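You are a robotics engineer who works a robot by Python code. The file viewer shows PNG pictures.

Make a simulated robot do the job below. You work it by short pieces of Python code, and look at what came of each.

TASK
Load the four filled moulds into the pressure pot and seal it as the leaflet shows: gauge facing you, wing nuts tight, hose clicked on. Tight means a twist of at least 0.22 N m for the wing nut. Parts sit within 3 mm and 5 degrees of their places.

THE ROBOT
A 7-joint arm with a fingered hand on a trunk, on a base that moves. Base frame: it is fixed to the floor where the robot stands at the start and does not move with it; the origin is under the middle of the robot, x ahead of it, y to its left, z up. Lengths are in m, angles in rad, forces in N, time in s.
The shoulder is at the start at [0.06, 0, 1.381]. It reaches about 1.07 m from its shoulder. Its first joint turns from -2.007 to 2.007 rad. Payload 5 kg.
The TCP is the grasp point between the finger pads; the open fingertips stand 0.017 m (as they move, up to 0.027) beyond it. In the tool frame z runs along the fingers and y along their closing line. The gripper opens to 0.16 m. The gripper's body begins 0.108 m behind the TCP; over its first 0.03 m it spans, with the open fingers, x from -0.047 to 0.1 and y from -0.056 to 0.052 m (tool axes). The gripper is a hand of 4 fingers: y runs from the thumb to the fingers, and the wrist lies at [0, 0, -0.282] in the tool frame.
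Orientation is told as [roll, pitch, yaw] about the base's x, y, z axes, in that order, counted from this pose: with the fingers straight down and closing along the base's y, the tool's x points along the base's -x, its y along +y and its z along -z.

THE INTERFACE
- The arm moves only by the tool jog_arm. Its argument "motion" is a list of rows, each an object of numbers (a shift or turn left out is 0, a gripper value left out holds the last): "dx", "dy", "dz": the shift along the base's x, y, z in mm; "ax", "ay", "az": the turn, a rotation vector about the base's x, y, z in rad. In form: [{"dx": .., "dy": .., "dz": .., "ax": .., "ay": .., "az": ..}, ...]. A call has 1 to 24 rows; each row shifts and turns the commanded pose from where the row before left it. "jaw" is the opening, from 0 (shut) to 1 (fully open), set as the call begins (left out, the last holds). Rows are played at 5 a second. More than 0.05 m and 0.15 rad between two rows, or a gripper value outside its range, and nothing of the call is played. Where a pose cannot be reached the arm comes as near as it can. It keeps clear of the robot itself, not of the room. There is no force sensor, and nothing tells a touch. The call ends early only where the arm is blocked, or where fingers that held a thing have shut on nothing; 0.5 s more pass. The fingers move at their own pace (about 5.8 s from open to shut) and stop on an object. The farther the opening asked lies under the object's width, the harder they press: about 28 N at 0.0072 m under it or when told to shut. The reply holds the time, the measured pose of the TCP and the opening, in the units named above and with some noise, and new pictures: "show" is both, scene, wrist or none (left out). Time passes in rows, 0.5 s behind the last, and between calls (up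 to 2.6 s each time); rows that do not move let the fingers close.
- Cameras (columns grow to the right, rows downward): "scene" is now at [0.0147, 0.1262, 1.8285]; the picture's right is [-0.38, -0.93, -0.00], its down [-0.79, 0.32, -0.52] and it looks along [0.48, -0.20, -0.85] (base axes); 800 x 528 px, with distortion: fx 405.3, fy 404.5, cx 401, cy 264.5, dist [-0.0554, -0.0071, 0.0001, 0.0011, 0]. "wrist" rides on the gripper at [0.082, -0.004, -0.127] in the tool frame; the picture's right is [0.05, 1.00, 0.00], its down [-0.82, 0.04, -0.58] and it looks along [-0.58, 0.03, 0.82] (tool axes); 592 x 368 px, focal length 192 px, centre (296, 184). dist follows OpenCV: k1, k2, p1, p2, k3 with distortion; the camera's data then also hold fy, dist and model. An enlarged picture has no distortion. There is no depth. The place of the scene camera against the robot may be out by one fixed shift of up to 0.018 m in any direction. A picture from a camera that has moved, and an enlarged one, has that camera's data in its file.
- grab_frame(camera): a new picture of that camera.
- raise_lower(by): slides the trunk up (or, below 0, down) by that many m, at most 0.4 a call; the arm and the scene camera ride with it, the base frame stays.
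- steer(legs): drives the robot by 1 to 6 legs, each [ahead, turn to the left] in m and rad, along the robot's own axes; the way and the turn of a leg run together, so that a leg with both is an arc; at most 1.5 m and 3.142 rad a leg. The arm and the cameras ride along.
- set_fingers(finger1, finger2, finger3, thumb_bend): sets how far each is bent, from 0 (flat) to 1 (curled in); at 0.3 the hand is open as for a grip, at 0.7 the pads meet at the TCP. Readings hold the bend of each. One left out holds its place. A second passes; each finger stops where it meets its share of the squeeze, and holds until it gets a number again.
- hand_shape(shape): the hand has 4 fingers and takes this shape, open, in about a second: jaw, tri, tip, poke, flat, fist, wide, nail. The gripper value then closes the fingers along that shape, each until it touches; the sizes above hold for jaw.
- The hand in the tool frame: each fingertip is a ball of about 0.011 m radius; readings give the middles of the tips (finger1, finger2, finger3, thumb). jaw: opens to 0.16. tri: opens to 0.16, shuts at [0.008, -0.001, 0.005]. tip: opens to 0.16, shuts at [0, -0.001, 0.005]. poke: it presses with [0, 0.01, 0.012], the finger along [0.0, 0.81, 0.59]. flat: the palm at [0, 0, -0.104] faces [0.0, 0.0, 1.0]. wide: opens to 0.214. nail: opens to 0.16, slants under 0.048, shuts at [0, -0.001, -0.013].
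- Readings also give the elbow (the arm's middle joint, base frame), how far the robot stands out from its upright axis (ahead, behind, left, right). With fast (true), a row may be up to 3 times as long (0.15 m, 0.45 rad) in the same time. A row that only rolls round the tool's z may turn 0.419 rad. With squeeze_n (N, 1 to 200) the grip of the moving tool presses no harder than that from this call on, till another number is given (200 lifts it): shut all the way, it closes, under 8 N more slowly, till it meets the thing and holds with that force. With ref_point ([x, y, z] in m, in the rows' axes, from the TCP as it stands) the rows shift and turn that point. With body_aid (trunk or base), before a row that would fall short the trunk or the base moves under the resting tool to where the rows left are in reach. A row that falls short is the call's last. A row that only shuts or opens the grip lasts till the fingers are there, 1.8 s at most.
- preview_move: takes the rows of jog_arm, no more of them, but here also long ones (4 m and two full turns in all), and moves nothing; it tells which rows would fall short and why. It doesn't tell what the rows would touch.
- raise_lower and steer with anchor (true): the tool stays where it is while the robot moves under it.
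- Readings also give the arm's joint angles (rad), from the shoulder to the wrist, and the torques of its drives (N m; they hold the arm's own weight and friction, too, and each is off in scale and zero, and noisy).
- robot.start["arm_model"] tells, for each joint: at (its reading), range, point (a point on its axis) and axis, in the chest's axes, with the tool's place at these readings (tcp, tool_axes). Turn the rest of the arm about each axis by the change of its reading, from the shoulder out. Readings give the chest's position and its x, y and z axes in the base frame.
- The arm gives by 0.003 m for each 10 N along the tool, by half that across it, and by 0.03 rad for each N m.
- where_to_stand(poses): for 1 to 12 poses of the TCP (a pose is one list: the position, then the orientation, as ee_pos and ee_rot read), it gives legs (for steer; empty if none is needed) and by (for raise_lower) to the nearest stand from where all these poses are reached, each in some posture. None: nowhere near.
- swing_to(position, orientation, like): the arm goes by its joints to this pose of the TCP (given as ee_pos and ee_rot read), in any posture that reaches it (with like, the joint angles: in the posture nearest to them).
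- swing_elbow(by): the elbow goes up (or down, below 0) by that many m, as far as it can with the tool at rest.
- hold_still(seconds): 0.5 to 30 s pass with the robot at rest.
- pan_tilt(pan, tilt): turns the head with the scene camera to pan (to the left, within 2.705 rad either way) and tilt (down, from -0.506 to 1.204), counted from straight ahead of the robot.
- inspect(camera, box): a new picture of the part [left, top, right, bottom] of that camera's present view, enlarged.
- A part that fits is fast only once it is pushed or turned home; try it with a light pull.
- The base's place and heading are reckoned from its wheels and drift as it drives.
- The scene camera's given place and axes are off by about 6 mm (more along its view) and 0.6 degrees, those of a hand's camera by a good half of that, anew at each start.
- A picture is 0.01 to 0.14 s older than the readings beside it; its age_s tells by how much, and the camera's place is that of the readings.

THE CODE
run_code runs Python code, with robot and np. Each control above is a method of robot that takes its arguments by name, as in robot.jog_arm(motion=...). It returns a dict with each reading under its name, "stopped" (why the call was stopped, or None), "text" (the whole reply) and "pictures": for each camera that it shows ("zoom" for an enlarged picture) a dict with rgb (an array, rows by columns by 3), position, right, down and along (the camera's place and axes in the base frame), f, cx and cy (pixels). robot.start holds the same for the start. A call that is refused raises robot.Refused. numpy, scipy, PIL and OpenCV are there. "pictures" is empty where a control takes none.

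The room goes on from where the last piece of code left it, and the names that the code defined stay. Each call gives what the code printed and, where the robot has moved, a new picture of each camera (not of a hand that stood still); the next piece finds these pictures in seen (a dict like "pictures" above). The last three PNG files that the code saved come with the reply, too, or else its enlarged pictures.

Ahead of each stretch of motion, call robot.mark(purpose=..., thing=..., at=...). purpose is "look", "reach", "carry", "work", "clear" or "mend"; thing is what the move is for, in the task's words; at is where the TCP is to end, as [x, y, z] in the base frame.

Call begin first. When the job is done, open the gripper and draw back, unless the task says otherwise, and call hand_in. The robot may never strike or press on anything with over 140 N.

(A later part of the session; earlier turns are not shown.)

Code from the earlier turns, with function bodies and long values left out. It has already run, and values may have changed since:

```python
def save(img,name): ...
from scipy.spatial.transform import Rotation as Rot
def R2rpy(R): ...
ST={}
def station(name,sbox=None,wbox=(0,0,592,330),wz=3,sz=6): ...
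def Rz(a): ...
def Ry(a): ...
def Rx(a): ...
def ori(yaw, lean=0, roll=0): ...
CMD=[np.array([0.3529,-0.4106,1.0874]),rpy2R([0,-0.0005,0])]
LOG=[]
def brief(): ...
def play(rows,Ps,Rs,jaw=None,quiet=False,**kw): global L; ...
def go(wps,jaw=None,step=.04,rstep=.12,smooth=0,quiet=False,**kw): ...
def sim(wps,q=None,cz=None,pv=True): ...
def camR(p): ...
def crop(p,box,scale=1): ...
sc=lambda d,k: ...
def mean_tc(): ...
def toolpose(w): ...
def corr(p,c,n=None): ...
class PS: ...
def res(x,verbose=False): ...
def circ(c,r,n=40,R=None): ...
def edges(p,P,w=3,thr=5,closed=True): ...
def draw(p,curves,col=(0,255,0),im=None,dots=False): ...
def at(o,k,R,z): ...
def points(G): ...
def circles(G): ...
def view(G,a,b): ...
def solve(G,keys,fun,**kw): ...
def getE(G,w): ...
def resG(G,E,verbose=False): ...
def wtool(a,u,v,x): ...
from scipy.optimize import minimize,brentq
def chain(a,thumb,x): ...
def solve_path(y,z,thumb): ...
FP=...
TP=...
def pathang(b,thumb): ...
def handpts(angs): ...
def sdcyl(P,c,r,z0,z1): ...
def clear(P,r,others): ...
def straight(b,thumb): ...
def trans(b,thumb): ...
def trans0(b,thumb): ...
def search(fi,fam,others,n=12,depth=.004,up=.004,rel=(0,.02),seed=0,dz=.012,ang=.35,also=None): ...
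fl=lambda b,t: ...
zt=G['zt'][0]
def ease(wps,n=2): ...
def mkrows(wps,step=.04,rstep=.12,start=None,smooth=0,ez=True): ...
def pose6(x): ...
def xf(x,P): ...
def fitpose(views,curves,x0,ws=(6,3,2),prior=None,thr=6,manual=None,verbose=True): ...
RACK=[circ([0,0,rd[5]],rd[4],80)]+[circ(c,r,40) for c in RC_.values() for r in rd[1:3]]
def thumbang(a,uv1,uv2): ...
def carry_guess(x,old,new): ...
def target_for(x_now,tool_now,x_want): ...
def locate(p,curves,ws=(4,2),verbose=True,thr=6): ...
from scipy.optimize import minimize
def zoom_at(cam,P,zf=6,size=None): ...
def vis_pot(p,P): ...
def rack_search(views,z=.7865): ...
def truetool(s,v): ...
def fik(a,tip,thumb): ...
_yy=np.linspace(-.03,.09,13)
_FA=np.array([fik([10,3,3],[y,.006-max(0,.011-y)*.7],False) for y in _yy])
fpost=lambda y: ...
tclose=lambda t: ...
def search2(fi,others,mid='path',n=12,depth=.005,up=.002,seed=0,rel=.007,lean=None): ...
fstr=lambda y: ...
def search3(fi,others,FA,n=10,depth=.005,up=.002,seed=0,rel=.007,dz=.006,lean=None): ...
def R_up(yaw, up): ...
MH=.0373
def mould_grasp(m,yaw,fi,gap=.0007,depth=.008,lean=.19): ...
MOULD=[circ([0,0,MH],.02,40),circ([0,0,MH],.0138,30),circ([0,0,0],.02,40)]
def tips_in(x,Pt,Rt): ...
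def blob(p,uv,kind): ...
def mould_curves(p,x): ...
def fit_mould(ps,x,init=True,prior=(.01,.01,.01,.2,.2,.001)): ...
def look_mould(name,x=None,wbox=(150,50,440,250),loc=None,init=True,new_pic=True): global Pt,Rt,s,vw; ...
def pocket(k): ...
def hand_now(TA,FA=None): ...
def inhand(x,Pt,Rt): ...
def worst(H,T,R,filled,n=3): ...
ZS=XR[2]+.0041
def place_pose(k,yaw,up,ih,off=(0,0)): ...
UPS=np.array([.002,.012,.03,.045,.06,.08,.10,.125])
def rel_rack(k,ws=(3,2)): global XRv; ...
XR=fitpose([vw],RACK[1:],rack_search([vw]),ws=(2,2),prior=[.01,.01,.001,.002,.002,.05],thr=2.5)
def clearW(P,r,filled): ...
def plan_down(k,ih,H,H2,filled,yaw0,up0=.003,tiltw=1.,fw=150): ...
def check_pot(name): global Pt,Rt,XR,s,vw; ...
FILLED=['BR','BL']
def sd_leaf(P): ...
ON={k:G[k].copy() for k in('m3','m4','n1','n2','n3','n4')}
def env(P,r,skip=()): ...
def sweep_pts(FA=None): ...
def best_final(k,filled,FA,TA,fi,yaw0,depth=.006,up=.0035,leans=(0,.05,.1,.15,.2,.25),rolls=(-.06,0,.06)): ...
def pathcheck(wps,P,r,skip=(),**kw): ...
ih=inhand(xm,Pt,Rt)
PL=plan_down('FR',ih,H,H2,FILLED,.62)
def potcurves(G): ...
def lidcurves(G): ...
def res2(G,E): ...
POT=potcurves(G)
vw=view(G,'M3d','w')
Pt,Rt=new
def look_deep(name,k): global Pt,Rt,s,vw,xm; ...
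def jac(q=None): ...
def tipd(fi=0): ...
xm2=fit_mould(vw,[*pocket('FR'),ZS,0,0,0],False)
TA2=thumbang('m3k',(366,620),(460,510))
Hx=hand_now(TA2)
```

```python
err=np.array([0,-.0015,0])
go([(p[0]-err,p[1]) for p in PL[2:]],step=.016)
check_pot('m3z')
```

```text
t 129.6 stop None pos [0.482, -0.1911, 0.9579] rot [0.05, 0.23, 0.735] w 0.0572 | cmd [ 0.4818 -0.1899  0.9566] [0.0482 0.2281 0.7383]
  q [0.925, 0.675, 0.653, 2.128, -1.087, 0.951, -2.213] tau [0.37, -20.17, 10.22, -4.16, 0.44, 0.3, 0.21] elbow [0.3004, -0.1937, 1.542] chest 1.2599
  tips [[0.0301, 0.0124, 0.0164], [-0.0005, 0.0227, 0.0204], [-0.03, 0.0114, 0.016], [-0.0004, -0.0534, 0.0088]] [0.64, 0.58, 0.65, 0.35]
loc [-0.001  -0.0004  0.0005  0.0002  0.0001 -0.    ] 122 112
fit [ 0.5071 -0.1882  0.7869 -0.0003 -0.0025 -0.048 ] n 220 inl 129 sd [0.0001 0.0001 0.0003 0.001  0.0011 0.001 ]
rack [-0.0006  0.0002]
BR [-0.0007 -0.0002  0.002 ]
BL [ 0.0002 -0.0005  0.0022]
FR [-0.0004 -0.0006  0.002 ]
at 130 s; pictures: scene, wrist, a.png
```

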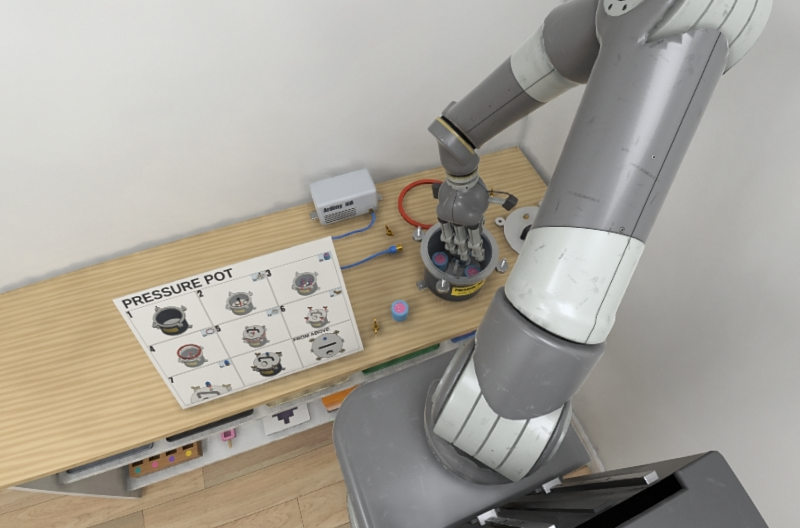

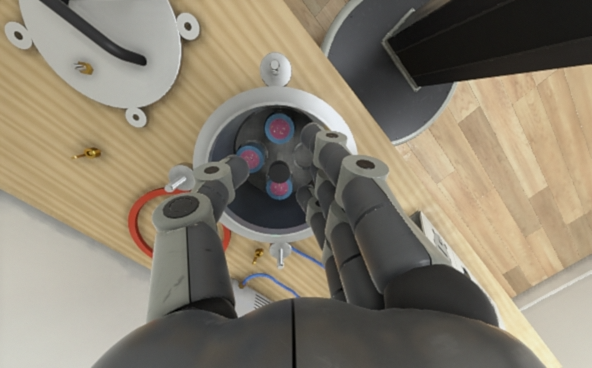

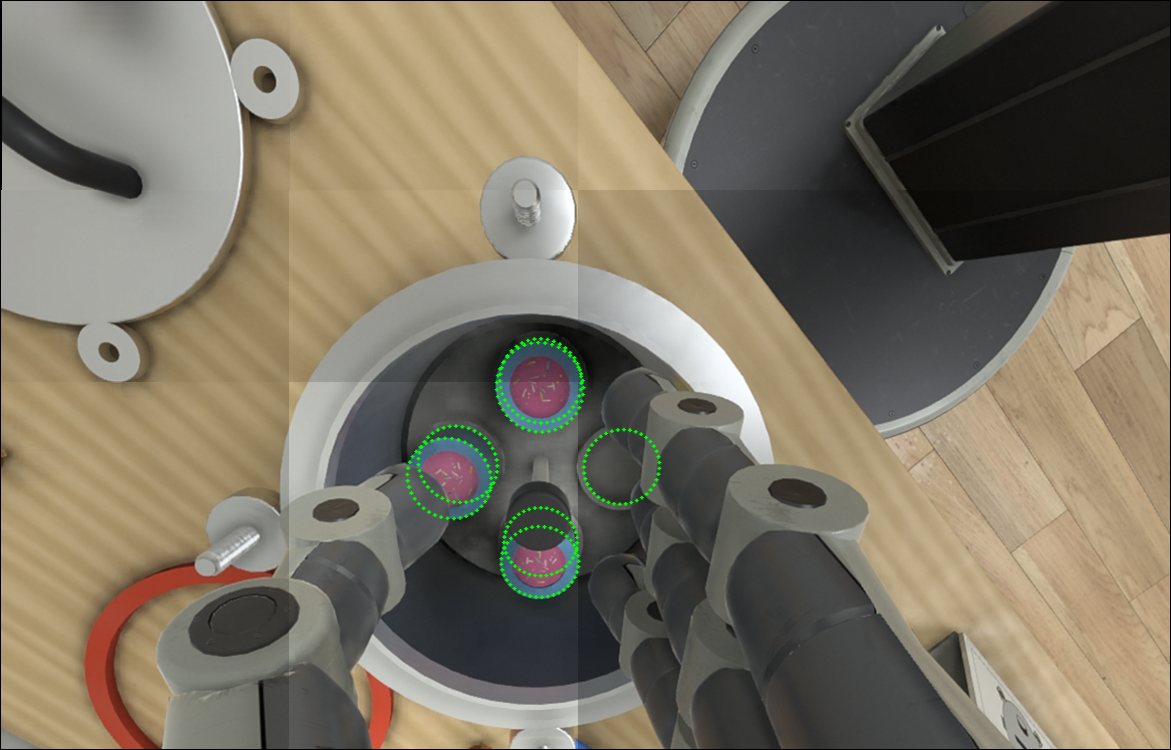

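```python
print(MH,ZS-zt)
TA=np.array([-19,29,27.])
def bf(k,filled,FA,TA,fi,yaw0,depth,up,lean,roll,rel=-5):
    H=hand_now(TA,FA);H2=hand_now(TA+[rel,0,0],FA);f,t=H[0][fi*18+17],H[0][71]
    ax=np.array([lean*(1 if fi==0 else -1),roll,0]);ax[2]=-np.sqrt(1-ax@ax);mid=(f+t)/2;top=mid+ax*(max((f-mid)@ax,(t-mid)@ax)+depth);ih=(top-ax*MH,ax)
    def mn(h,T,R): return min(v.min() for v in clearW(h[0]@R.T+T,h[1],filled).values())
    c,y=max((min(mn(h,*place_pose(k,y,up,ih)) for h in(H,H2)),y) for y in yaw0+np.arange(-.6,.61,.05))
    return round(c*1000,1),round(y,2),round((f-t)@ax*1000,1),worst(H2,*place_pose(k,y,up,ih),filled,4)
res=[]
for b2 in (.6,.66,.72,.78,.85,1):
  for b3 in (.6,.66,.72,.78,.85,1):
    FA=[fstr(.0158),pathang(b2,False),pathang(b3,False)]
    r=max((bf('FL',FILLED,FA,TA,0,-.95,.005,.004,lean,roll)+(lean,roll) for lean in(-.05,0,.05,.1,.15,.2) for roll in(0,.06)),key=lambda r:r[0])
    print(b2,b3,r)
```

```text
0.0373 0.0103846211176305
0.6 0.6 (np.float64(-4.5), np.float64(-0.95), np.float64(-2.3), [(-4.5, 'BL:d3'), (-3.5, 'wall:d4'), (-3.0, 'wall:d2'), (-1.9, 'BL:d2')], 0.05, 0.06)
0.6 0.66 (np.float64(-4.8), np.float64(-0.95), np.float64(-3.8), [(-4.8, 'wall:d4'), (-4.4, 'wall:d2'), (-3.7, 'BL:d3'), (-3.0, 'wall:d1')], 0, 0.06)
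0.6 0.72 (np.float64(-3.0), np.float64(-0.9), np.float64(0.8), [(-3.0, 'wall:d2'), (-2.2, 'BL:d2'), (-2.2, 'rod:d3'), (-0.7, 'FR:d4')], 0.15, 0.06)
0.6 0.78 (np.float64(-7.1), np.float64(-1.2), np.float64(-0.8), [(-7.1, 'BL:d2'), (-6.5, 'wall:d4'), (-6.2, 'rod:d3'), (3.9, 'FR:d3')], 0.2, 0)
0.6 0.85 (np.float64(-6.1), np.float64(-1.05), np.float64(2.4), [(-6.1, 'rod:d3'), (-5.4, 'BL:d2'), (-4.4, 'wall:d4'), (1.3, 'knob:d3')], 0.2, 0.06)
0.6 1 (np.float64(-8.3), np.float64(-1.25), np.float64(-0.8), [(-8.3, 'wall:d4'), (-8.0, 'knob:d3'), (-7.1, 'BL:d2'), (0.7, 'rod:d3')], 0.2, 0)
0.66 0.6 (np.float64(-4.3), np.float64(-0.9), np.float64(-3.8), [(-4.3, 'wall:d1'), (-3.0, 'BL:d3'), (-2.9, 'wall:d4'), (-0.2, 'wall:d2')], 0, 0.06)
0.66 0.66 (np.float64(-4.3), np.float64(-0.9), np.float64(-3.8), [(-4.3, 'wall:d1'), (-3.7, 'BL:d3'), (-2.9, 'wall:d4'), (-0.2, 'wall:d2')], 0, 0.06)
0.66 0.72 (np.float64(-1.7), np.float64(-0.9), np.float64(-3.9), [(-1.7, 'rod:d3'), (-1.2, 'wall:d2'), (-1.1, 'BL:d3'), (-0.5, 'wall:d1')], 0.1, 0)
0.66 0.78 (np.float64(-6.5), np.float64(-1.2), np.float64(-0.8), [(-6.5, 'wall:d4'), (-6.2, 'rod:d3'), (-2.3, 'BL:d2'), (3.9, 'FR:d3')], 0.2, 0)
0.66 0.85 (np.float64(-5.0), np.float64(-1.15), np.float64(-0.8), [(-5.0, 'rod:d3'), (-4.6, 'wall:d4'), (-2.4, 'BL:d2'), (1.7, 'knob:d3')], 0.2, 0)
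0.66 1 (np.float64(-8.3), np.float64(-1.25), np.float64(-0.8), [(-8.3, 'wall:d4'), (-8.0, 'knob:d3'), (-2.1, 'BL:d2'), (0.7, 'rod:d3')], 0.2, 0)
0.72 0.6 (np.float64(-4.3), np.float64(-0.9), np.float64(-3.8), [(-4.3, 'wall:d1'), (-3.0, 'BL:d3'), (-2.9, 'wall:d4'), (-0.1, 'wall:d3')], 0, 0.06)
0.72 0.66 (np.float64(-4.3), np.float64(-0.9), np.float64(-3.8), [(-4.3, 'wall:d1'), (-3.7, 'BL:d3'), (-2.9, 'wall:d4'), (0.1, 'FR:d4')], 0, 0.06)
0.72 0.72 (np.float64(-1.7), np.float64(-0.9), np.float64(-3.9), [(-1.7, 'rod:d3'), (-1.1, 'BL:d3'), (-0.5, 'wall:d1'), (-0.3, 'FR:d4')], 0.1, 0)
0.72 0.78 (np.float64(-6.4), np.float64(-0.7), np.float64(-3.9), [(-6.4, 'FR:d4'), (-6.1, 'rod:d3'), (-5.8, 'wall:d1'), (-3.2, 'wall:d2')], 0.1, 0)
0.72 0.85 (np.float64(-5.0), np.float64(-1.15), np.float64(-0.8), [(-5.0, 'rod:d3'), (-4.6, 'wall:d4'), (1.7, 'knob:d3'), (6.0, 'wall:d1')], 0.2, 0)
0.72 1 (np.float64(-8.3), np.float64(-1.25), np.float64(-0.8), [(-8.3, 'wall:d4'), (-8.0, 'knob:d3'), (0.7, 'rod:d3'), (7.0, 'BL:d2')], 0.2, 0)
0.78 0.6 (np.float64(-4.3), np.float64(-0.9), np.float64(-3.8), [(-4.3, 'wall:d1'), (-3.0, 'BL:d3'), (-2.9, 'wall:d4'), (-0.1, 'wall:d3')], 0, 0.06)
0.78 0.66 (np.float64(-4.3), np.float64(-0.9), np.float64(-3.8), [(-4.3, 'wall:d1'), (-3.7, 'BL:d3'), (-2.9, 'wall:d4'), (0.1, 'FR:d4')], 0, 0.06)
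0.78 0.72 (np.float64(-1.7), np.float64(-0.9), np.float64(-3.9), [(-1.7, 'rod:d3'), (-1.1, 'BL:d3'), (-0.5, 'wall:d1'), (-0.3, 'FR:d4')], 0.1, 0)
0.78 0.78 (np.float64(-6.4), np.float64(-0.7), np.float64(-3.9), [(-6.4, 'FR:d4'), (-6.1, 'rod:d3'), (-5.8, 'wall:d1'), (0.2, 'wall:d2')], 0.1, 0)
0.78 0.85 (np.float64(-5.0), np.float64(-1.15), np.float64(-0.8), [(-5.0, 'rod:d3'), (-4.6, 'wall:d4'), (1.7, 'knob:d3'), (6.0, 'wall:d1')], 0.2, 0)
0.78 1 (np.float64(-8.3), np.float64(-1.25), np.float64(-0.8), [(-8.3, 'wall:d4'), (-8.0, 'knob:d3'), (0.7, 'rod:d3'), (4.8, 'knob:d2')], 0.2, 0)
0.85 0.6 (np.float64(-4.3), np.float64(-0.9), np.float64(-3.8), [(-4.3, 'wall:d1'), (-3.0, 'BL:d3'), (-2.9, 'wall:d4'), (-0.1, 'wall:d3')], 0, 0.06)
0.85 0.66 (np.float64(-4.3), np.float64(-0.9), np.float64(-3.8), [(-4.3, 'wall:d1'), (-3.7, 'BL:d3'), (-2.9, 'wall:d4'), (0.1, 'FR:d4')], 0, 0.06)
0.85 0.72 (np.float64(-1.7), np.float64(-0.9), np.float64(-3.9), [(-1.7, 'rod:d3'), (-1.1, 'BL:d3'), (-0.5, 'wall:d1'), (-0.3, 'FR:d4')], 0.1, 0)
0.85 0.78 (np.float64(-6.4), np.float64(-0.7), np.float64(-3.9), [(-6.4, 'FR:d4'), (-6.1, 'rod:d3'), (-5.8, 'wall:d1'), (4.0, 'wall:d3')], 0.1, 0)
0.85 0.85 (np.float64(-5.0), np.float64(-1.15), np.float64(-0.8), [(-5.0, 'rod:d3'), (-4.6, 'wall:d4'), (0.3, 'knob:d2'), (1.7, 'knob:d3')], 0.2, 0)
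0.85 1 (np.float64(-8.3), np.float64(-1.25), np.float64(-0.8), [(-8.3, 'wall:d4'), (-8.0, 'knob:d3'), (-2.8, 'knob:d2'), (0.7, 'rod:d3')], 0.2, 0)
1 0.6 (np.float64(-4.3), np.float64(-0.9), np.float64(-3.8), [(-4.3, 'wall:d1'), (-3.0, 'BL:d3'), (-2.9, 'wall:d4'), (-0.1, 'wall:d3')], 0, 0.06)
1 0.66 (np.float64(-4.3), np.float64(-0.9), np.float64(-3.8), [(-4.3, 'wall:d1'), (-3.7, 'BL:d3'), (-2.9, 'wall:d4'), (0.1, 'FR:d4')], 0, 0.06)
1 0.72 (np.float64(-1.7), np.float64(-0.9), np.float64(-3.9), [(-1.7, 'rod:d3'), (-1.1, 'BL:d3'), (-0.9, 'knob:d2'), (-0.5, 'wall:d1')], 0.1, 0)
1 0.78 (np.float64(-6.4), np.float64(-0.7), np.float64(-3.9), [(-6.4, 'FR:d4'), (-6.1, 'rod:d3'), (-5.8, 'wall:d1'), (-1.2, 'knob:d2')], 0.1, 0)
1 0.85 (np.float64(-6.4), np.float64(-1.15), np.float64(-2.3), [(-6.4, 'rod:d3'), (-6.1, 'knob:d2'), (-5.4, 'wall:d4'), (-0.5, 'knob:d3')], 0.15, 0)
1 1 (np.float64(-9.2), np.float64(-0.55), np.float64(-0.8), [(-9.2, 'knob:d2'), (-9.0, 'FR:d4'), (-8.8, 'knob:d3'), (-4.8, 'wall:d1')], 0.2, 0)
at 130 s; pictures: none, as the robot has not moved
```

```python
def cfg(x,depth=.005,up=.004,k='FL',tilt=(0,0)):
    y1,b3,lean,roll,yaw=x
    FA=[fstr(y1),pathang(.76,False),pathang(b3,False)]
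    # thumb follows so that the tip distance stays 0.0588
    f=chain(FA[0],False,.03)[-1]
    a0=brentq(lambda a:np.linalg.norm(chain(TA+[a,0,0],True,0)[-1]-f)-.0588,-15,15)
    T1=TA+[a0,0,0];H=hand_now(T1,FA);H2=hand_now(T1+[-4,0,0],[fstr(y1-.003)]+FA[1:]);t=H[0][71]
    ax=np.array([lean,roll,0]);ax[2]=-np.sqrt(1-ax@ax);mid=(f+t)/2;top=mid+ax*(max((f-mid)@ax,(t-mid)@ax)+depth);ih=(top-ax*MH,ax)
    R=Rot.from_rotvec([*tilt,0]).as_matrix()@R_up(yaw,ax[:2]);T=np.r_[pocket(k),ZS+up]-R@ih[0]
    return H,H2,T,R,(f-t)@ax
def mn(h,T,R): return min(v.min() for v in clearW(h[0]@R.T+T,h[1],FILLED).values())
for y1 in(.008,.012,.0158,.02,.024):
  for roll in (0,.05):
    def f(z):
        H_,H2_,T,R,_=cfg([y1,z[0],z[1],roll,z[2]]);return -min(mn(H_,T,R),mn(H2_,T,R))*1000
    r=min((minimize(f,z0,method='Nelder-Mead',options=dict(xatol=.002,fatol=.02)) for z0 in([.71,.1,-.92],[.73,.05,-1.05])),key=lambda r:r.fun);z=r.x
    H_,H2_,T,R,dz=cfg([y1,z[0],z[1],roll,z[2]]);print(y1,roll,z,round(-r.fun,1),'dz %.1f'%(dz*1e3),worst(H_,T,R,FILLED,4),worst(H2_,T,R,FILLED,4))
```

```text
0.008 0 [ 0.7131  0.0526 -1.0711] -0.4 dz -3.8 [(-0.4, 'BL:d3'), (-0.4, 'rod:d3'), (-0.4, 'wall:d1'), (3.4, 'wall:d4')] [(-0.4, 'BL:d3'), (-0.4, 'rod:d3'), (0.2, 'wall:d1'), (0.2, 'wall:d4')]
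0.008 0.05 [ 0.728   0.0981 -0.9422] 0.6 dz 0.1 [(0.6, 'BL:d3'), (0.6, 'wall:d1'), (0.8, 'rod:d3'), (2.7, 'FR:d4')] [(0.6, 'BL:d3'), (0.8, 'rod:d3'), (1.3, 'wall:d1'), (1.5, 'FR:d4')]
0.012 0 [ 0.7043  0.0526 -1.044 ] -1.0 dz -4.6 [(-1.0, 'BL:d3'), (-1.0, 'rod:d3'), (0.1, 'wall:d1'), (2.4, 'wall:d4')] [(-1.0, 'BL:d3'), (-1.0, 'rod:d3'), (-0.8, 'wall:d4'), (0.7, 'wall:d1')]
0.012 0.05 [ 0.719   0.1019 -0.9244] -0.2 dz -0.6 [(-0.2, 'rod:d3'), (-0.1, 'BL:d3'), (1.5, 'wall:d1'), (2.1, 'FR:d4')] [(-0.2, 'rod:d3'), (-0.1, 'BL:d3'), (0.8, 'FR:d4'), (2.0, 'wall:d4')]
0.0158 0 [ 0.6963  0.0545 -1.0078] -1.4 dz -5.3 [(-1.4, 'BL:d3'), (-1.4, 'rod:d3'), (0.4, 'wall:d1'), (1.9, 'wall:d4')] [(-1.4, 'BL:d3'), (-1.4, 'rod:d3'), (-1.3, 'wall:d4'), (1.0, 'wall:d1')]
0.0158 0.05 [ 0.7081  0.0579 -0.9047] -0.4 dz -2.7 [(-0.4, 'BL:d3'), (-0.4, 'rod:d3'), (-0.4, 'wall:d1'), (1.9, 'FR:d4')] [(-0.4, 'BL:d3'), (-0.4, 'rod:d3'), (-0.2, 'wall:d4'), (0.3, 'FR:d4')]
0.02 0 [ 0.6987  0.1033 -0.9238] -2.6 dz -4.7 [(-2.6, 'BL:d3'), (-2.6, 'rod:d3'), (1.7, 'wall:d1'), (2.0, 'FR:d4')] [(-2.6, 'BL:d3'), (-2.6, 'rod:d3'), (0.7, 'FR:d4'), (0.9, 'wall:d4')]
0.02 0.05 [ 0.6941  0.1062 -0.9133] -1.5 dz -2.1 [(-1.5, 'BL:d3'), (-1.5, 'rod:d3'), (1.5, 'wall:d1'), (1.6, 'FR:d4')] [(-1.5, 'BL:d3'), (-1.5, 'rod:d3'), (-1.5, 'wall:d4'), (0.3, 'FR:d4')]
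0.024 0 [ 0.6705  0.1036 -0.9598] -2.5 dz -5.6 [(-2.5, 'BL:d3'), (-2.5, 'rod:d3'), (1.0, 'wall:d4'), (2.4, 'wall:d1')] [(-2.5, 'BL:d3'), (-2.5, 'rod:d3'), (-2.5, 'wall:d4'), (1.8, 'FR:d4')]
0.024 0.05 [ 0.684   0.1063 -0.8735] -1.9 dz -3.0 [(-1.9, 'rod:d3'), (-1.8, 'BL:d3'), (0.5, 'FR:d4'), (0.8, 'wall:d1')] [(-1.9, 'rod:d3'), (-1.8, 'BL:d3'), (-1.8, 'wall:d4'), (-1.3, 'FR:d4')]
at 130 s; pictures: none, as the robot has not moved
```

```python
for y1 in(.0158,):
 for depth,up in((.005,.005),(.0035,.005)):
  for roll in (0.03,.06,.09,.12):
    def f(z):
        H_,H2_,T,R,_=cfg([y1,z[0],z[1],roll,z[2]],depth,up);return -min(mn(H_,T,R),mn(H2_,T,R))*1000
    r=min((minimize(f,z0,method='Nelder-Mead',options=dict(xatol=.002,fatol=.02)) for z0 in([.71,.1,-.92],[.73,.05,-1.05])),key=lambda r:r.fun);z=r.x
    H_,H2_,T,R,dz=cfg([y1,z[0],z[1],roll,z[2]],depth,up);print(depth,roll,z,round(-r.fun,1),'dz %.1f'%(dz*1e3),worst(H_,T,R,FILLED,4),worst(H2_,T,R,FILLED,4))
H_,H2_,T,R,dz=cfg([.0158,.71,.07,.06,-.9],.004,.005)
D=clearW(H2_[0]@R.T+T,H2_[1],FILLED)
for k,v in D.items(): print(k,[(H2_[2][i],round(v[i]*1000,1)) for i in np.argsort(v)[:8] if v[i]<.004])
print(H2_[0][[17,35,53,71]])
for e in LOG: print(e['L']['clock'],e['L']['shape'],e['L']['bend'],e['L']['fingertips'])
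```

```text
), (0.1, 'wall:d1')]
0.005 0.06 [ 0.7055  0.103  -0.9209] -0.4 dz -0.8 [(-0.4, 'BL:d3'), (-0.4, 'rod:d3'), (1.7, 'wall:d1'), (2.3, 'FR:d4')] [(-0.4, 'BL:d3'), (-0.4, 'rod:d3'), (-0.3, 'wall:d4'), (0.8, 'FR:d4')]
0.005 0.09 [ 0.7084  0.109  -0.8874] -0.5 dz 0.9 [(-0.1, 'BL:d3'), (0.0, 'rod:d3'), (1.1, 'FR:d4'), (1.1, 'wall:d1')] [(-0.5, 'FR:d4'), (-0.5, 'wall:d4'), (-0.1, 'BL:d3'), (0.0, 'rod:d3')]
0.005 0.12 [ 0.7074  0.1114 -0.8749] -1.6 dz 2.5 [(-0.9, 'BL:d3'), (-0.0, 'FR:d4'), (0.6, 'rod:d3'), (1.0, 'wall:d1')] [(-1.6, 'FR:d4'), (-1.6, 'wall:d4'), (-0.9, 'BL:d3'), (0.6, 'rod:d3')]
0.0035 0.03 [ 0.7118  0.1029 -0.8798] -0.0 dz -2.3 [(-0.0, 'BL:d3'), (-0.0, 'rod:d3'), (0.8, 'wall:d1'), (2.2, 'FR:d4')] [(-0.0, 'BL:d3'), (0.0, 'FR:d4'), (-0.0, 'rod:d3'), (1.6, 'wall:d1')]
0.0035 0.06 [ 0.7073  0.0717 -0.8872] 0.3 dz -1.8 [(0.3, 'wall:d1'), (0.5, 'rod:d3'), (0.8, 'BL:d3'), (2.5, 'FR:d4')] [(0.3, 'FR:d4'), (0.3, 'wall:d4'), (0.5, 'rod:d3'), (0.8, 'BL:d3')]
0.0035 0.09 [ 0.7069  0.1164 -0.8868] -0.3 dz 1.1 [(0.0, 'BL:d3'), (0.5, 'rod:d3'), (1.1, 'wall:d1'), (1.5, 'FR:d4')] [(-0.3, 'FR:d4'), (-0.3, 'wall:d4'), (0.0, 'BL:d3'), (0.5, 'rod:d3')]
0.0035 0.12 [ 0.7073  0.1081 -0.8669] -1.3 dz 2.4 [(-0.2, 'BL:d3'), (0.5, 'FR:d4'), (0.8, 'wall:d1'), (0.9, 'rod:d3')] [(-1.3, 'FR:d4'), (-1.3, 'wall:d4'), (-0.2, 'BL:d3'), (0.9, 'rod:d3')]
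wall [('d4.1.0', np.float64(-0.3)), ('d4.0.5', np.float64(-0.3)), ('d4.1.1', np.float64(1.1)), ('d1.1.0', np.float64(1.2)), ('d1.0.5', np.float64(1.2)), ('d1.1.1', np.float64(1.5)), ('d1.0.4', np.float64(1.5)), ('d1.1.2', np.float64(1.7))]
knob []
rod [('d3.2.5', np.float64(-0.8)), ('d3.2.4', np.float64(3.1))]
stud []
BL [('d3.2.5', np.float64(1.8)), ('d3.2.4', np.float64(1.9)), ('d3.2.3', np.float64(3.8))]
FL []
FR [('d4.2.4', np.float64(0.5)), ('d4.2.5', np.float64(0.9)), ('d4.2.3', np.float64(1.2)), ('d4.2.2', np.float64(2.7))]
BR []
[[ 0.03    0.0128  0.0177]
 [ 0.     -0.0037 -0.0045]
 [-0.03    0.0083  0.0045]
 [ 0.     -0.0421  0.0113]]
3.5 jaw [0.4, 0.4, 0.4, 0.41] [[0.0297, 0.0692, 0.0064], [0.0005, 0.0696, 0.0065], [-0.0305, 0.0704, 0.0058], [-0.0001, -0.0725, 0.0037]]
5.7 jaw [0.5, 0.5, 0.5, 0.49] [[0.0301, 0.05, 0.0065], [-0.0001, 0.0502, 0.006], [-0.0292, 0.0498, 0.0058], [-0.0007, -0.0532, 0.0037]]
7.8 jaw [0.58, 0.58, 0.58, 0.58] [[0.0297, 0.0347, 0.0057], [-0.0004, 0.0344, 0.0067], [-0.0303, 0.0347, 0.0061], [0.0001, -0.0355, 0.0036]]
12.7 fingers [0.65, 0.6, 0.64, 0.3] [[0.0303, 0.0109, 0.0173], [0.0002, 0.0199, 0.0192], [-0.0295, 0.0111, 0.0167], [0.0004, -0.116, -0.0109]]
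14.3 fingers [0.65, 0.6, 0.64, 0.29] [[0.0303, 0.0109, 0.0173], [0.0002, 0.0199, 0.0192], [-0.0295, 0.0111, 0.0167], [0.0005, -0.1182, -0.0125]]
14.6 fingers [0.65, 0.6, 0.64, 0.29] [[0.0303, 0.0109, 0.0173], [0.0002, 0.0199, 0.0192], [-0.0295, 0.0111, 0.0167], [0.0005, -0.1182, -0.0125]]
19.7 fingers [0.65, 0.55, 0.64, 0.38] [[0.0303, 0.0109, 0.0173], [-0.0003, 0.0308, 0.02], [-0.0295, 0.0111, 0.0167], [0.0, -0.0118, 0.0062]]
22.0 fingers [0.65, 0.55, 0.64, 0.38] [[0.0303, 0.0109, 0.0173], [-0.0003, 0.0308, 0.02], [-0.0295, 0.0111, 0.0167], [0.0, -0.0118, 0.0062]]
26.7 fingers [0.65, 0.55, 0.64, 0.38] [[0.0303, 0.0109, 0.0173], [-0.0003, 0.0308, 0.02], [-0.0295, 0.0111, 0.0167], [0.0, -0.0118, 0.0062]]
29.7 fingers [0.65, 0.55, 0.64, 0.38] [[0.0303, 0.0109, 0.0173], [-0.0003, 0.0308, 0.02], [-0.0295, 0.0111, 0.0167], [0.0, -0.0118, 0.0062]]
30.4 fingers [0.65, 0.55, 0.64, 0.38] [[0.0303, 0.0109, 0.0173], [-0.0003, 0.0308, 0.02], [-0.0295, 0.0111, 0.0167], [0.0, -0.0118, 0.0062]]
33.3 fingers [0.65, 0.58, 0.64, 0.4] [[0.0303, 0.0109, 0.0173], [-0.0005, 0.0227, 0.0204], [-0.0295, 0.0111, 0.0167], [-0.0005, -0.0301, 0.0049]]
35.2 fingers [0.64, 0.58, 0.64, 0.4] [[0.0298, 0.0128, 0.0171], [-0.0005, 0.0227, 0.0204], [-0.0295, 0.0111, 0.0167], [-0.0008, -0.0309, 0.005]]
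39.6 fingers [0.64, 0.58, 0.64, 0.4] [[0.0298, 0.0128, 0.0171], [-0.0005, 0.0227, 0.0204], [-0.0295, 0.0111, 0.0167], [-0.0008, -0.0309, 0.005]]
42.9 fingers [0.64, 0.58, 0.64, 0.33] [[0.0298, 0.0128, 0.0171], [-0.0005, 0.0227, 0.0204], [-0.0295, 0.0111, 0.0167], [0.0001, -0.1035, -0.0025]]
46.3 fingers [0.64, 0.58, 0.64, 0.36] [[0.0298, 0.0128, 0.0171], [-0.0005, 0.0227, 0.0204], [-0.0299, 0.012, 0.0184], [0.0003, -0.0391, 0.0112]]
48.2 fingers [0.64, 0.58, 0.63, 0.36] [[0.0298, 0.0128, 0.0171], [-0.0005, 0.0227, 0.0204], [-0.0298, 0.0134, 0.018], [-0.0001, -0.0377, 0.0088]]
52.5 fingers [0.64, 0.58, 0.63, 0.36] [[0.0298, 0.0128, 0.0171], [-0.0005, 0.0227, 0.0204], [-0.0298, 0.0134, 0.018], [-0.0001, -0.0377, 0.0088]]
56.2 fingers [0.64, 0.58, 0.63, 0.36] [[0.0298, 0.0128, 0.0171], [-0.0005, 0.0227, 0.0204], [-0.0298, 0.0134, 0.018], [-0.0001, -0.0377, 0.0088]]
56.9 fingers [0.64, 0.58, 0.63, 0.36] [[0.0298, 0.0128, 0.0171], [-0.0005, 0.0227, 0.0204], [-0.0298, 0.0134, 0.018], [-0.0001, -0.0377, 0.0088]]
58.2 fingers [0.64, 0.58, 0.63, 0.36] [[0.0298, 0.0128, 0.0171], [-0.0005, 0.0227, 0.0204], [-0.0298, 0.0134, 0.018], [-0.0001, -0.0377, 0.0088]]
65.2 fingers [0.64, 0.58, 0.65, 0.4] [[0.0298, 0.0128, 0.0171], [-0.0005, 0.0227, 0.0204], [-0.03, 0.0114, 0.0173], [0.0002, -0.0596, 0.0031]]
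69.7 fingers [0.64, 0.58, 0.65, 0.34] [[0.0298, 0.0128, 0.0171], [-0.0005, 0.0227, 0.0204], [-0.03, 0.0114, 0.0173], [0.0, -0.1019, -0.0018]]
73.9 fingers [0.64, 0.58, 0.65, 0.28] [[0.0298, 0.0128, 0.0171], [-0.0005, 0.0227, 0.0204], [-0.03, 0.0114, 0.0173], [-0.0009, -0.1191, -0.0134]]
77.4 fingers [0.64, 0.58, 0.65, 0.35] [[0.0298, 0.0128, 0.0171], [-0.0005, 0.0227, 0.0204], [-0.0297, 0.0117, 0.0169], [-0.0003, -0.0406, 0.0126]]
79.7 fingers [0.64, 0.58, 0.63, 0.36] [[0.0298, 0.0128, 0.0171], [-0.0005, 0.0227, 0.0204], [-0.0305, 0.015, 0.0178], [0.0, -0.0354, 0.0116]]
84.6 fingers [0.64, 0.58, 0.63, 0.36] [[0.0298, 0.0128, 0.0171], [-0.0005, 0.0227, 0.0204], [-0.0305, 0.015, 0.0178], [0.0, -0.0354, 0.0116]]
88.1 fingers [0.64, 0.58, 0.63, 0.36] [[0.0298, 0.0128, 0.0171], [-0.0005, 0.0227, 0.0204], [-0.0305, 0.015, 0.0178], [0.0, -0.0354, 0.0116]]
89.3 fingers [0.64, 0.58, 0.63, 0.36] [[0.0298, 0.0128, 0.0171], [-0.0005, 0.0227, 0.0204], [-0.0305, 0.015, 0.0178], [0.0, -0.0354, 0.0116]]
91.0 fingers [0.64, 0.58, 0.63, 0.36] [[0.0298, 0.0128, 0.0171], [-0.0005, 0.0227, 0.0204], [-0.0305, 0.015, 0.0178], [0.0, -0.0354, 0.0116]]
96.0 fingers [0.64, 0.58, 0.65, 0.36] [[0.0298, 0.0128, 0.0171], [-0.0005, 0.0227, 0.0204], [-0.03, 0.0114, 0.016], [0.0007, -0.0407, 0.0103]]
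99.4 fingers [0.64, 0.58, 0.65, 0.36] [[0.0298, 0.0128, 0.0171], [-0.0005, 0.0227, 0.0204], [-0.03, 0.0114, 0.016], [0.0007, -0.0407, 0.0103]]
104.8 fingers [0.64, 0.58, 0.65, 0.3] [[0.0298, 0.0128, 0.0171], [-0.0005, 0.0227, 0.0204], [-0.03, 0.0114, 0.016], [0.0001, -0.1195, -0.0122]]
106.9 fingers [0.64, 0.58, 0.65, 0.3] [[0.0298, 0.0128, 0.0171], [-0.0005, 0.0227, 0.0204], [-0.03, 0.0114, 0.016], [0.0003, -0.1186, -0.0127]]
110.6 fingers [0.63, 0.58, 0.65, 0.35] [[0.0299, 0.0143, 0.0184], [-0.0005, 0.0227, 0.0204], [-0.03, 0.0114, 0.016], [-0.0001, -0.0367, 0.0116]]
115.7 fingers [0.62, 0.58, 0.65, 0.35] [[0.03, 0.0158, 0.0176], [-0.0005, 0.0227, 0.0204], [-0.03, 0.0114, 0.016], [0.0, -0.0343, 0.0111]]
119.8 fingers [0.62, 0.58, 0.65, 0.35] [[0.03, 0.0158, 0.0176], [-0.0005, 0.0227, 0.0204], [-0.03, 0.0114, 0.016], [0.0, -0.0343, 0.0111]]
120.7 fingers [0.62, 0.58, 0.65, 0.35] [[0.03, 0.0158, 0.0176], [-0.0005, 0.0227, 0.0204], [-0.03, 0.0114, 0.016], [0.0, -0.0343, 0.0111]]
121.5 fingers [0.62, 0.58, 0.65, 0.35] [[0.03, 0.0158, 0.0176], [-0.0005, 0.0227, 0.0204], [-0.03, 0.0114, 0.016], [0.0, -0.0343, 0.0111]]
122.4 fingers [0.62, 0.58, 0.65, 0.35] [[0.03, 0.0158, 0.0176], [-0.0005, 0.0227, 0.0204], [-0.03, 0.0114, 0.016], [0.0, -0.0343, 0.0111]]
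126.9 fingers [0.64, 0.58, 0.65, 0.35] [[0.0301, 0.0124, 0.0164], [-0.0005, 0.0227, 0.0204], [-0.03, 0.0114, 0.016], [0.0003, -0.0508, 0.0098]]
129.6 fingers [0.64, 0.58, 0.65, 0.35] [[0.0301, 0.0124, 0.0164], [-0.0005, 0.0227, 0.0204], [-0.03, 0.0114, 0.016], [-0.0004, -0.0534, 0.0088]]
at 130 s; pictures: none, as the robot has not moved
```

```python
print(ih)
def cfg2(FA,lean,roll,yaw,depth=.004,up=.005,k='FL'):
    f=chain(FA[0],False,.03)[-1]
    a0=brentq(lambda a:np.linalg.norm(chain(TA+[a,0,0],True,0)[-1]-f)-.0588,-15,15)
    H=hand_now(TA+[a0,0,0],FA);t=H[0][71]
    ax=np.array([lean,roll,0]);ax[2]=-np.sqrt(1-ax@ax);mid=(f+t)/2;top=mid+ax*(max((f-mid)@ax,(t-mid)@ax)+depth);ih=(top-ax*MH,ax)
    T,R=place_pose(k,yaw,up,ih);W=H[0]@R.T+T;D=clearW(W,H[1],FILLED);D['own']=sdcyl(W,pocket(k),.02,0,ZS+up+MH)-H[1];return H,D
def rep(a,nm):
    H_,D=cfg2([fstr(.0158),a,pathang(.71,False)],.09,.055,-.9)
    print(nm,H_[0][35],sorted((round(float(v[18:36].min())*1000,1),k) for k,v in D.items())[:4])
for b in(.55,.6,.63,.65,.67,.7,.73,.76,.78,.8,.85): rep(pathang(b,False),b)
for y in(.012,.016,.02,.0227): rep(fstr(y),'str')
for y in(.025,.02,.016,.01,0,-.01): rep(fpost(y),'post')
for fr in(.3,.5,.7):
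  for b in (.63,.66,.69): rep(fstr(.0227)*(1-fr)+fr*pathang(b,False),(fr,b))
```

```text
(array([ 0.008 , -0.01  ,  0.0435]), array([ 0.1977,  0.0462, -0.9792]))
0.55 [0.    0.041 0.006] [(-7.9, 'wall'), (0.3, 'BL'), (21.6, 'own'), (22.7, 'stud')]
0.6 [0.    0.031 0.006] [(-3.6, 'wall'), (0.2, 'BL'), (12.3, 'own'), (27.2, 'stud')]
0.63 [0.    0.025 0.006] [(-0.5, 'wall'), (1.2, 'BL'), (6.8, 'own'), (26.6, 'rod')]
0.65 [0.    0.021 0.006] [(1.7, 'wall'), (2.5, 'BL'), (3.3, 'own'), (23.7, 'rod')]
0.67 [0.    0.017 0.006] [(-0.0, 'own'), (4.0, 'wall'), (4.3, 'BL'), (21.1, 'rod')]
0.7 [0.    0.011 0.006] [(-4.5, 'own'), (7.3, 'BL'), (7.8, 'wall'), (17.6, 'rod')]
0.73 [0.     0.0033 0.0011] [(-2.9, 'own'), (9.4, 'wall'), (13.4, 'BL'), (13.9, 'rod')]
0.76 [ 0.     -0.0037 -0.0045] [(2.3, 'own'), (11.0, 'wall'), (12.1, 'rod'), (17.1, 'knob')]
0.78 [ 0.     -0.0079 -0.0086] [(6.2, 'own'), (11.6, 'rod'), (12.0, 'wall'), (14.4, 'knob')]
0.8 [ 0.     -0.0117 -0.0129] [(10.3, 'own'), (11.3, 'rod'), (11.5, 'knob'), (13.1, 'wall')]
0.85 [ 0.     -0.0205 -0.0242] [(5.2, 'knob'), (10.4, 'rod'), (16.5, 'wall'), (20.6, 'own')]
str [0.     0.012  0.0175] [(-5.0, 'own'), (4.3, 'BL'), (12.7, 'knob'), (15.3, 'FL')]
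str [0.     0.016  0.0182] [(-1.6, 'own'), (1.8, 'BL'), (14.6, 'knob'), (15.3, 'FL')]
str [0.     0.02   0.0188] [(-0.4, 'BL'), (1.9, 'own'), (15.8, 'FL'), (16.5, 'knob')]
str [0.     0.0227 0.0192] [(-1.7, 'BL'), (4.3, 'own'), (16.6, 'FL'), (17.6, 'knob')]
post [0.     0.025  0.0061] [(0.4, 'wall'), (1.2, 'BL'), (6.8, 'own'), (26.6, 'rod')]
post [0.    0.02  0.006] [(2.5, 'own'), (2.9, 'BL'), (3.0, 'wall'), (23.0, 'rod')]
post [0.     0.016  0.0058] [(-0.8, 'own'), (4.9, 'BL'), (5.2, 'wall'), (20.4, 'rod')]
post [0.     0.01   0.0053] [(-4.7, 'own'), (8.0, 'BL'), (8.5, 'wall'), (17.0, 'rod')]
post [ 0.      0.     -0.0017] [(-0.2, 'own'), (10.4, 'wall'), (12.8, 'rod'), (15.8, 'BL')]
post [ 0.     -0.01   -0.0087] [(6.2, 'own'), (11.5, 'rod'), (13.7, 'knob'), (14.1, 'wall')]
(0.3, 0.63) [0.     0.023  0.0175] [(-2.1, 'BL'), (4.6, 'own'), (14.9, 'wall'), (18.2, 'FL')]
(0.3, 0.66) [0.     0.0211 0.0174] [(-1.2, 'BL'), (2.8, 'own'), (15.9, 'wall'), (17.6, 'FL')]
(0.3, 0.69) [0.     0.0191 0.0172] [(-0.3, 'BL'), (1.1, 'own'), (17.0, 'wall'), (17.1, 'FL')]
(0.5, 0.63) [0.     0.0234 0.0153] [(-1.8, 'BL'), (4.9, 'own'), (10.4, 'wall'), (20.4, 'FL')]
(0.5, 0.66) [0.     0.0202 0.0151] [(-0.5, 'BL'), (2.0, 'own'), (12.2, 'wall'), (19.4, 'FL')]
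(0.5, 0.69) [0.    0.017 0.015] [(-0.7, 'own'), (1.0, 'BL'), (14.0, 'wall'), (18.7, 'FL')]
(0.7, 0.63) [0.     0.0239 0.0122] [(-1.6, 'BL'), (5.3, 'own'), (6.0, 'wall'), (23.4, 'FL')]
(0.7, 0.66) [0.     0.0195 0.0121] [(0.6, 'BL'), (1.4, 'own'), (8.4, 'wall'), (22.1, 'FL')]
(0.7, 0.69) [0.     0.0152 0.0119] [(-2.3, 'own'), (2.7, 'BL'), (11.0, 'wall'), (20.6, 'rod')]
at 130 s; pictures: none, as the robot has not moved
```

```python
FA4=[fstr(.0124),pathang(.8,False),pathang(.71,False)]
def mg(m,yaw,gap,depth,lean,roll):
    R=R_up(yaw,(lean,roll));f=np.array([.03,.012,.0168]);th=np.array([0,-.042,.012])
    u=R@(f-th);u[2]=0;u/=np.linalg.norm(u)
    return np.r_[m,zt+MH-depth]+u*(.031+gap)-R@f,R,u
P_,r_=sweep_pts(FA4)
for yaw in(-.9,-1,-1.1,-1.2,-1.3):
    Tg,Rg,u=mg(ON['m4'],yaw,-.0002,.007,.06,0)
    print(yaw,Tg,env(P_@Rg.T+Tg,r_,('m4',))[:4],env(P_@Rg.T+Tg+[0,0,.045]+u*.007,r_,('m4',))[:3],env(P_@Rg.T+Tg+[0,0,.09]+u*.007,r_,('m4',))[:3])
```

```text
-0.9 [ 0.4769 -0.02    0.8255] [(13, 'n3'), (15, 'lug'), (19, 'table'), (28, 'pot')] [(21, 'lug'), (43, 'leaf'), (46, 'n3')] [(25, 'lug'), (51, 'pot'), (53, 'leaf')]
-1 [ 0.4765 -0.0221  0.8255] [(16, 'n3'), (19, 'table'), (22, 'lug'), (29, 'pot')] [(28, 'lug'), (45, 'leaf'), (47, 'n3')] [(32, 'lug'), (50, 'pot'), (54, 'leaf')]
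-1.1 [ 0.4758 -0.0242  0.8255] [(17, 'lug'), (18, 'n3'), (19, 'table'), (31, 'pot')] [(34, 'lug'), (49, 'leaf'), (49, 'n3')] [(39, 'lug'), (45, 'pot'), (55, 'leaf')]
-1.2 [ 0.475  -0.0262  0.8255] [(14, 'lug'), (19, 'table'), (21, 'n3'), (34, 'pot')] [(40, 'lug'), (45, 'pot'), (50, 'n3')] [(41, 'pot'), (43, 'lug'), (58, 'leaf')]
-1.3 [ 0.4739 -0.0281  0.8255] [(14, 'lug'), (19, 'table'), (24, 'n3'), (32, 'pot')] [(41, 'pot'), (44, 'lug'), (49, 'leaf')] [(37, 'pot'), (48, 'lug'), (62, 'leaf')]
at 130 s; pictures: none, as the robot has not moved
```

```python
Tg,Rg,u=mg(ON['m4'],-1.0,-.0002,.007,.06,0)
wps=[([.482,-.15,.975],ori(.25,.18,.03)),([.483,-.05,.975],ori(-.75,.09,0)),(Tg+u*.007+[0,0,.105],Rg),(Tg+u*.007+[0,0,.04],Rg,.02)]
pathcheck(wps,P_,r_,step=.03,rstep=.13,smooth=2);sim(wps)
```

```text
23 [(19, 'lug', 13), (22, 'm4', 22), (25, 'pot', 0), (42, 'n3', 22), (45, 'leaf', 21), (59, 'table', 22)]
[ 0.482 -0.15   0.975] q [ 1.22  0.52  0.79  2.39 -0.8   0.38 -1.78] err 0.0000 elbow [ 0.22  -0.193  1.583]
[ 0.483 -0.05   0.975] q [ 0.4   0.37  0.33  2.43 -0.64  0.39 -0.5 ] err 0.0000 elbow [ 0.286 -0.057  1.607]
[ 0.4798 -0.0159  0.9305] q [ 0.41  0.54  0.35  2.35 -0.5   0.4  -0.39] err 0.0000 elbow [ 0.337 -0.08   1.573]
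[ 0.4798 -0.0159  0.8655] q [ 0.28  0.71  0.21  2.31 -0.55  0.22 -0.26] err 0.0000 elbow [ 0.393 -0.071  1.528]
every row is in reach
fingertips at the last pose, as now bent (base frame): [[0.474, 0.017, 0.851], [0.499, -0.003, 0.846], [0.505, -0.034, 0.847], [0.435, -0.044, 0.856]]
at 130 s; pictures: scene, wrist
```

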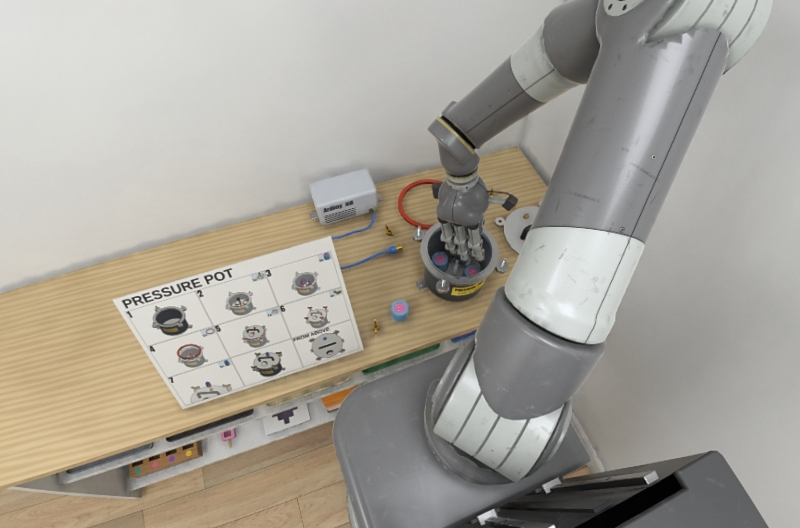

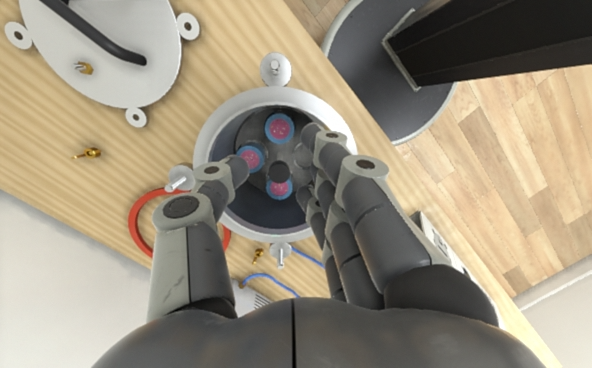

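```python
wps=[([.482,-.15,.98],ori(.25,.18,.03)),([.483,-.045,.98],ori(-.75,.09,0)),(Tg+u*.007+[0,0,.105],Rg),(Tg+u*.007+[0,0,.04],Rg,.02)]
robot.mark(purpose='reach',thing='mould',at=Tg.tolist())
L=robot.set_fingers(finger2=.8,finger3=.71,thumb_bend=0)
go(wps,step=.03,rstep=.13,smooth=2,squeeze_n=10)
xm=look_mould('m4a',[*ON['m4'],zt,0,0,0])
```

```text
t 135.8 stop None pos [0.4802, -0.0176, 0.8645] rot [0.003, 0.059, -1.003] w 0.1234 | cmd [ 0.4798 -0.0159  0.8655] [-0.    0.06 -1.  ]
  q [0.278, 0.712, 0.199, 2.313, -0.525, 0.211, -0.278] tau [-0.77, -19.77, 5.09, -1.22, 0.45, -0.19, 0.26] elbow [0.393, -0.0736, 1.5292] chest 1.2599
  tips [[0.0303, 0.012, 0.0161], [0.0, 0.036, 0.0189], [-0.0304, 0.0286, 0.0178], [-0.0001, -0.1193, -0.0124]] [0.64, 0.53, 0.58, 0.29]
fit [ 0.4545 -0.0179  0.7793 -0.004  -0.0006 -0.0001] n 123 inl 120 sd [0.0001 0.0001 0.0002 0.0017 0.0016 0.001 ]
tips r,ang,z [[0.0381, 60.0, 0.0709], [0.0592, 20.0, 0.0663], [0.0663, -8.0, 0.0654], [0.0987, -139.0, 0.097]]
err [ 0.0005 -0.0016 -0.0012] top in tool [ 0.0107 -0.0219  0.0484] axis [ 0.0634  0.0029 -0.998 ]
at 136 s; pictures: scene, wrist, a.png
```

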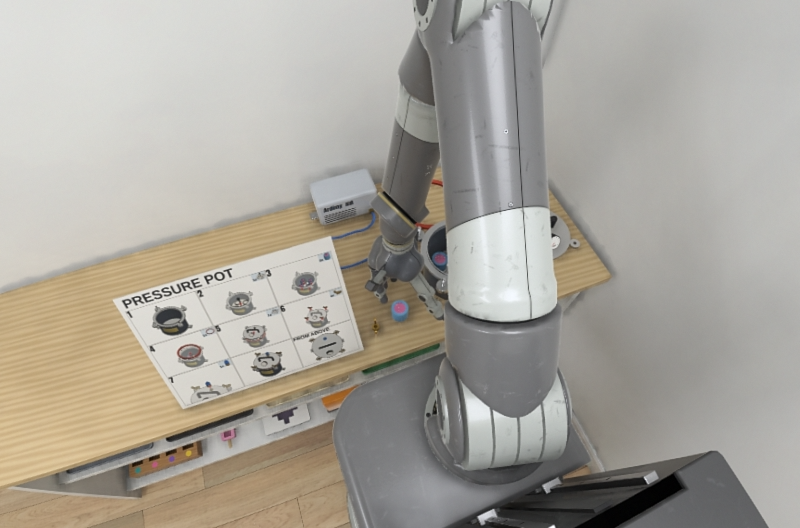

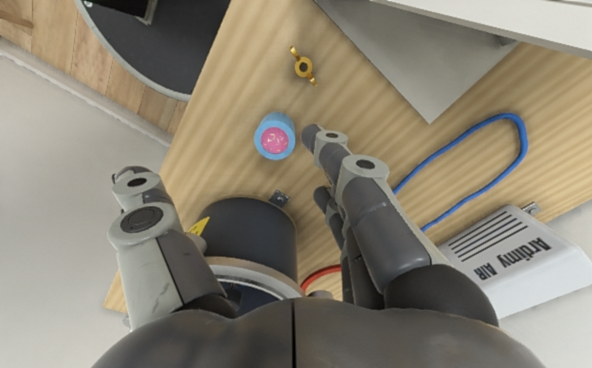

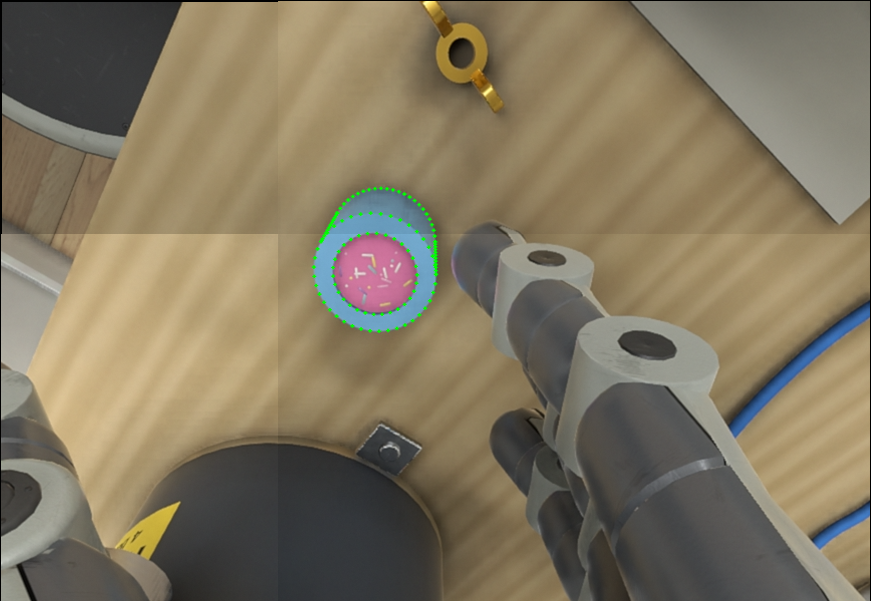

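```python
station('m4full',wbox=(0,0,592,330),wz=3);Z_n3=zoom_at('wrist',[*ON['n3'],zt+.01]);ST['m4n3']={'L':ST['m4full']['L'],'wz':Z_n3}
L=robot.set_fingers(finger2=.8,finger3=.71);brief()
```

```text
t 137.1 stop None pos [0.4803, -0.0176, 0.8646] rot [0.003, 0.059, -1.003] w 0.1203 | cmd [ 0.4798 -0.0159  0.8655] [-0.    0.06 -1.  ]
  q [0.278, 0.712, 0.199, 2.313, -0.525, 0.211, -0.278] tau [-0.28, -20.31, 5.26, -0.9, 0.45, -0.21, 0.22] elbow [0.393, -0.0736, 1.5292] chest 1.2599
  tips [[0.0303, 0.012, 0.0161], [-0.0004, 0.0349, 0.0191], [-0.0301, 0.0223, 0.0127], [-0.0011, -0.1157, -0.0101]] [0.64, 0.54, 0.62, 0.27]
at 137 s; pictures: scene, wrist, 670_zoom.png, 672_zoom.png, 673_zoom.png
```

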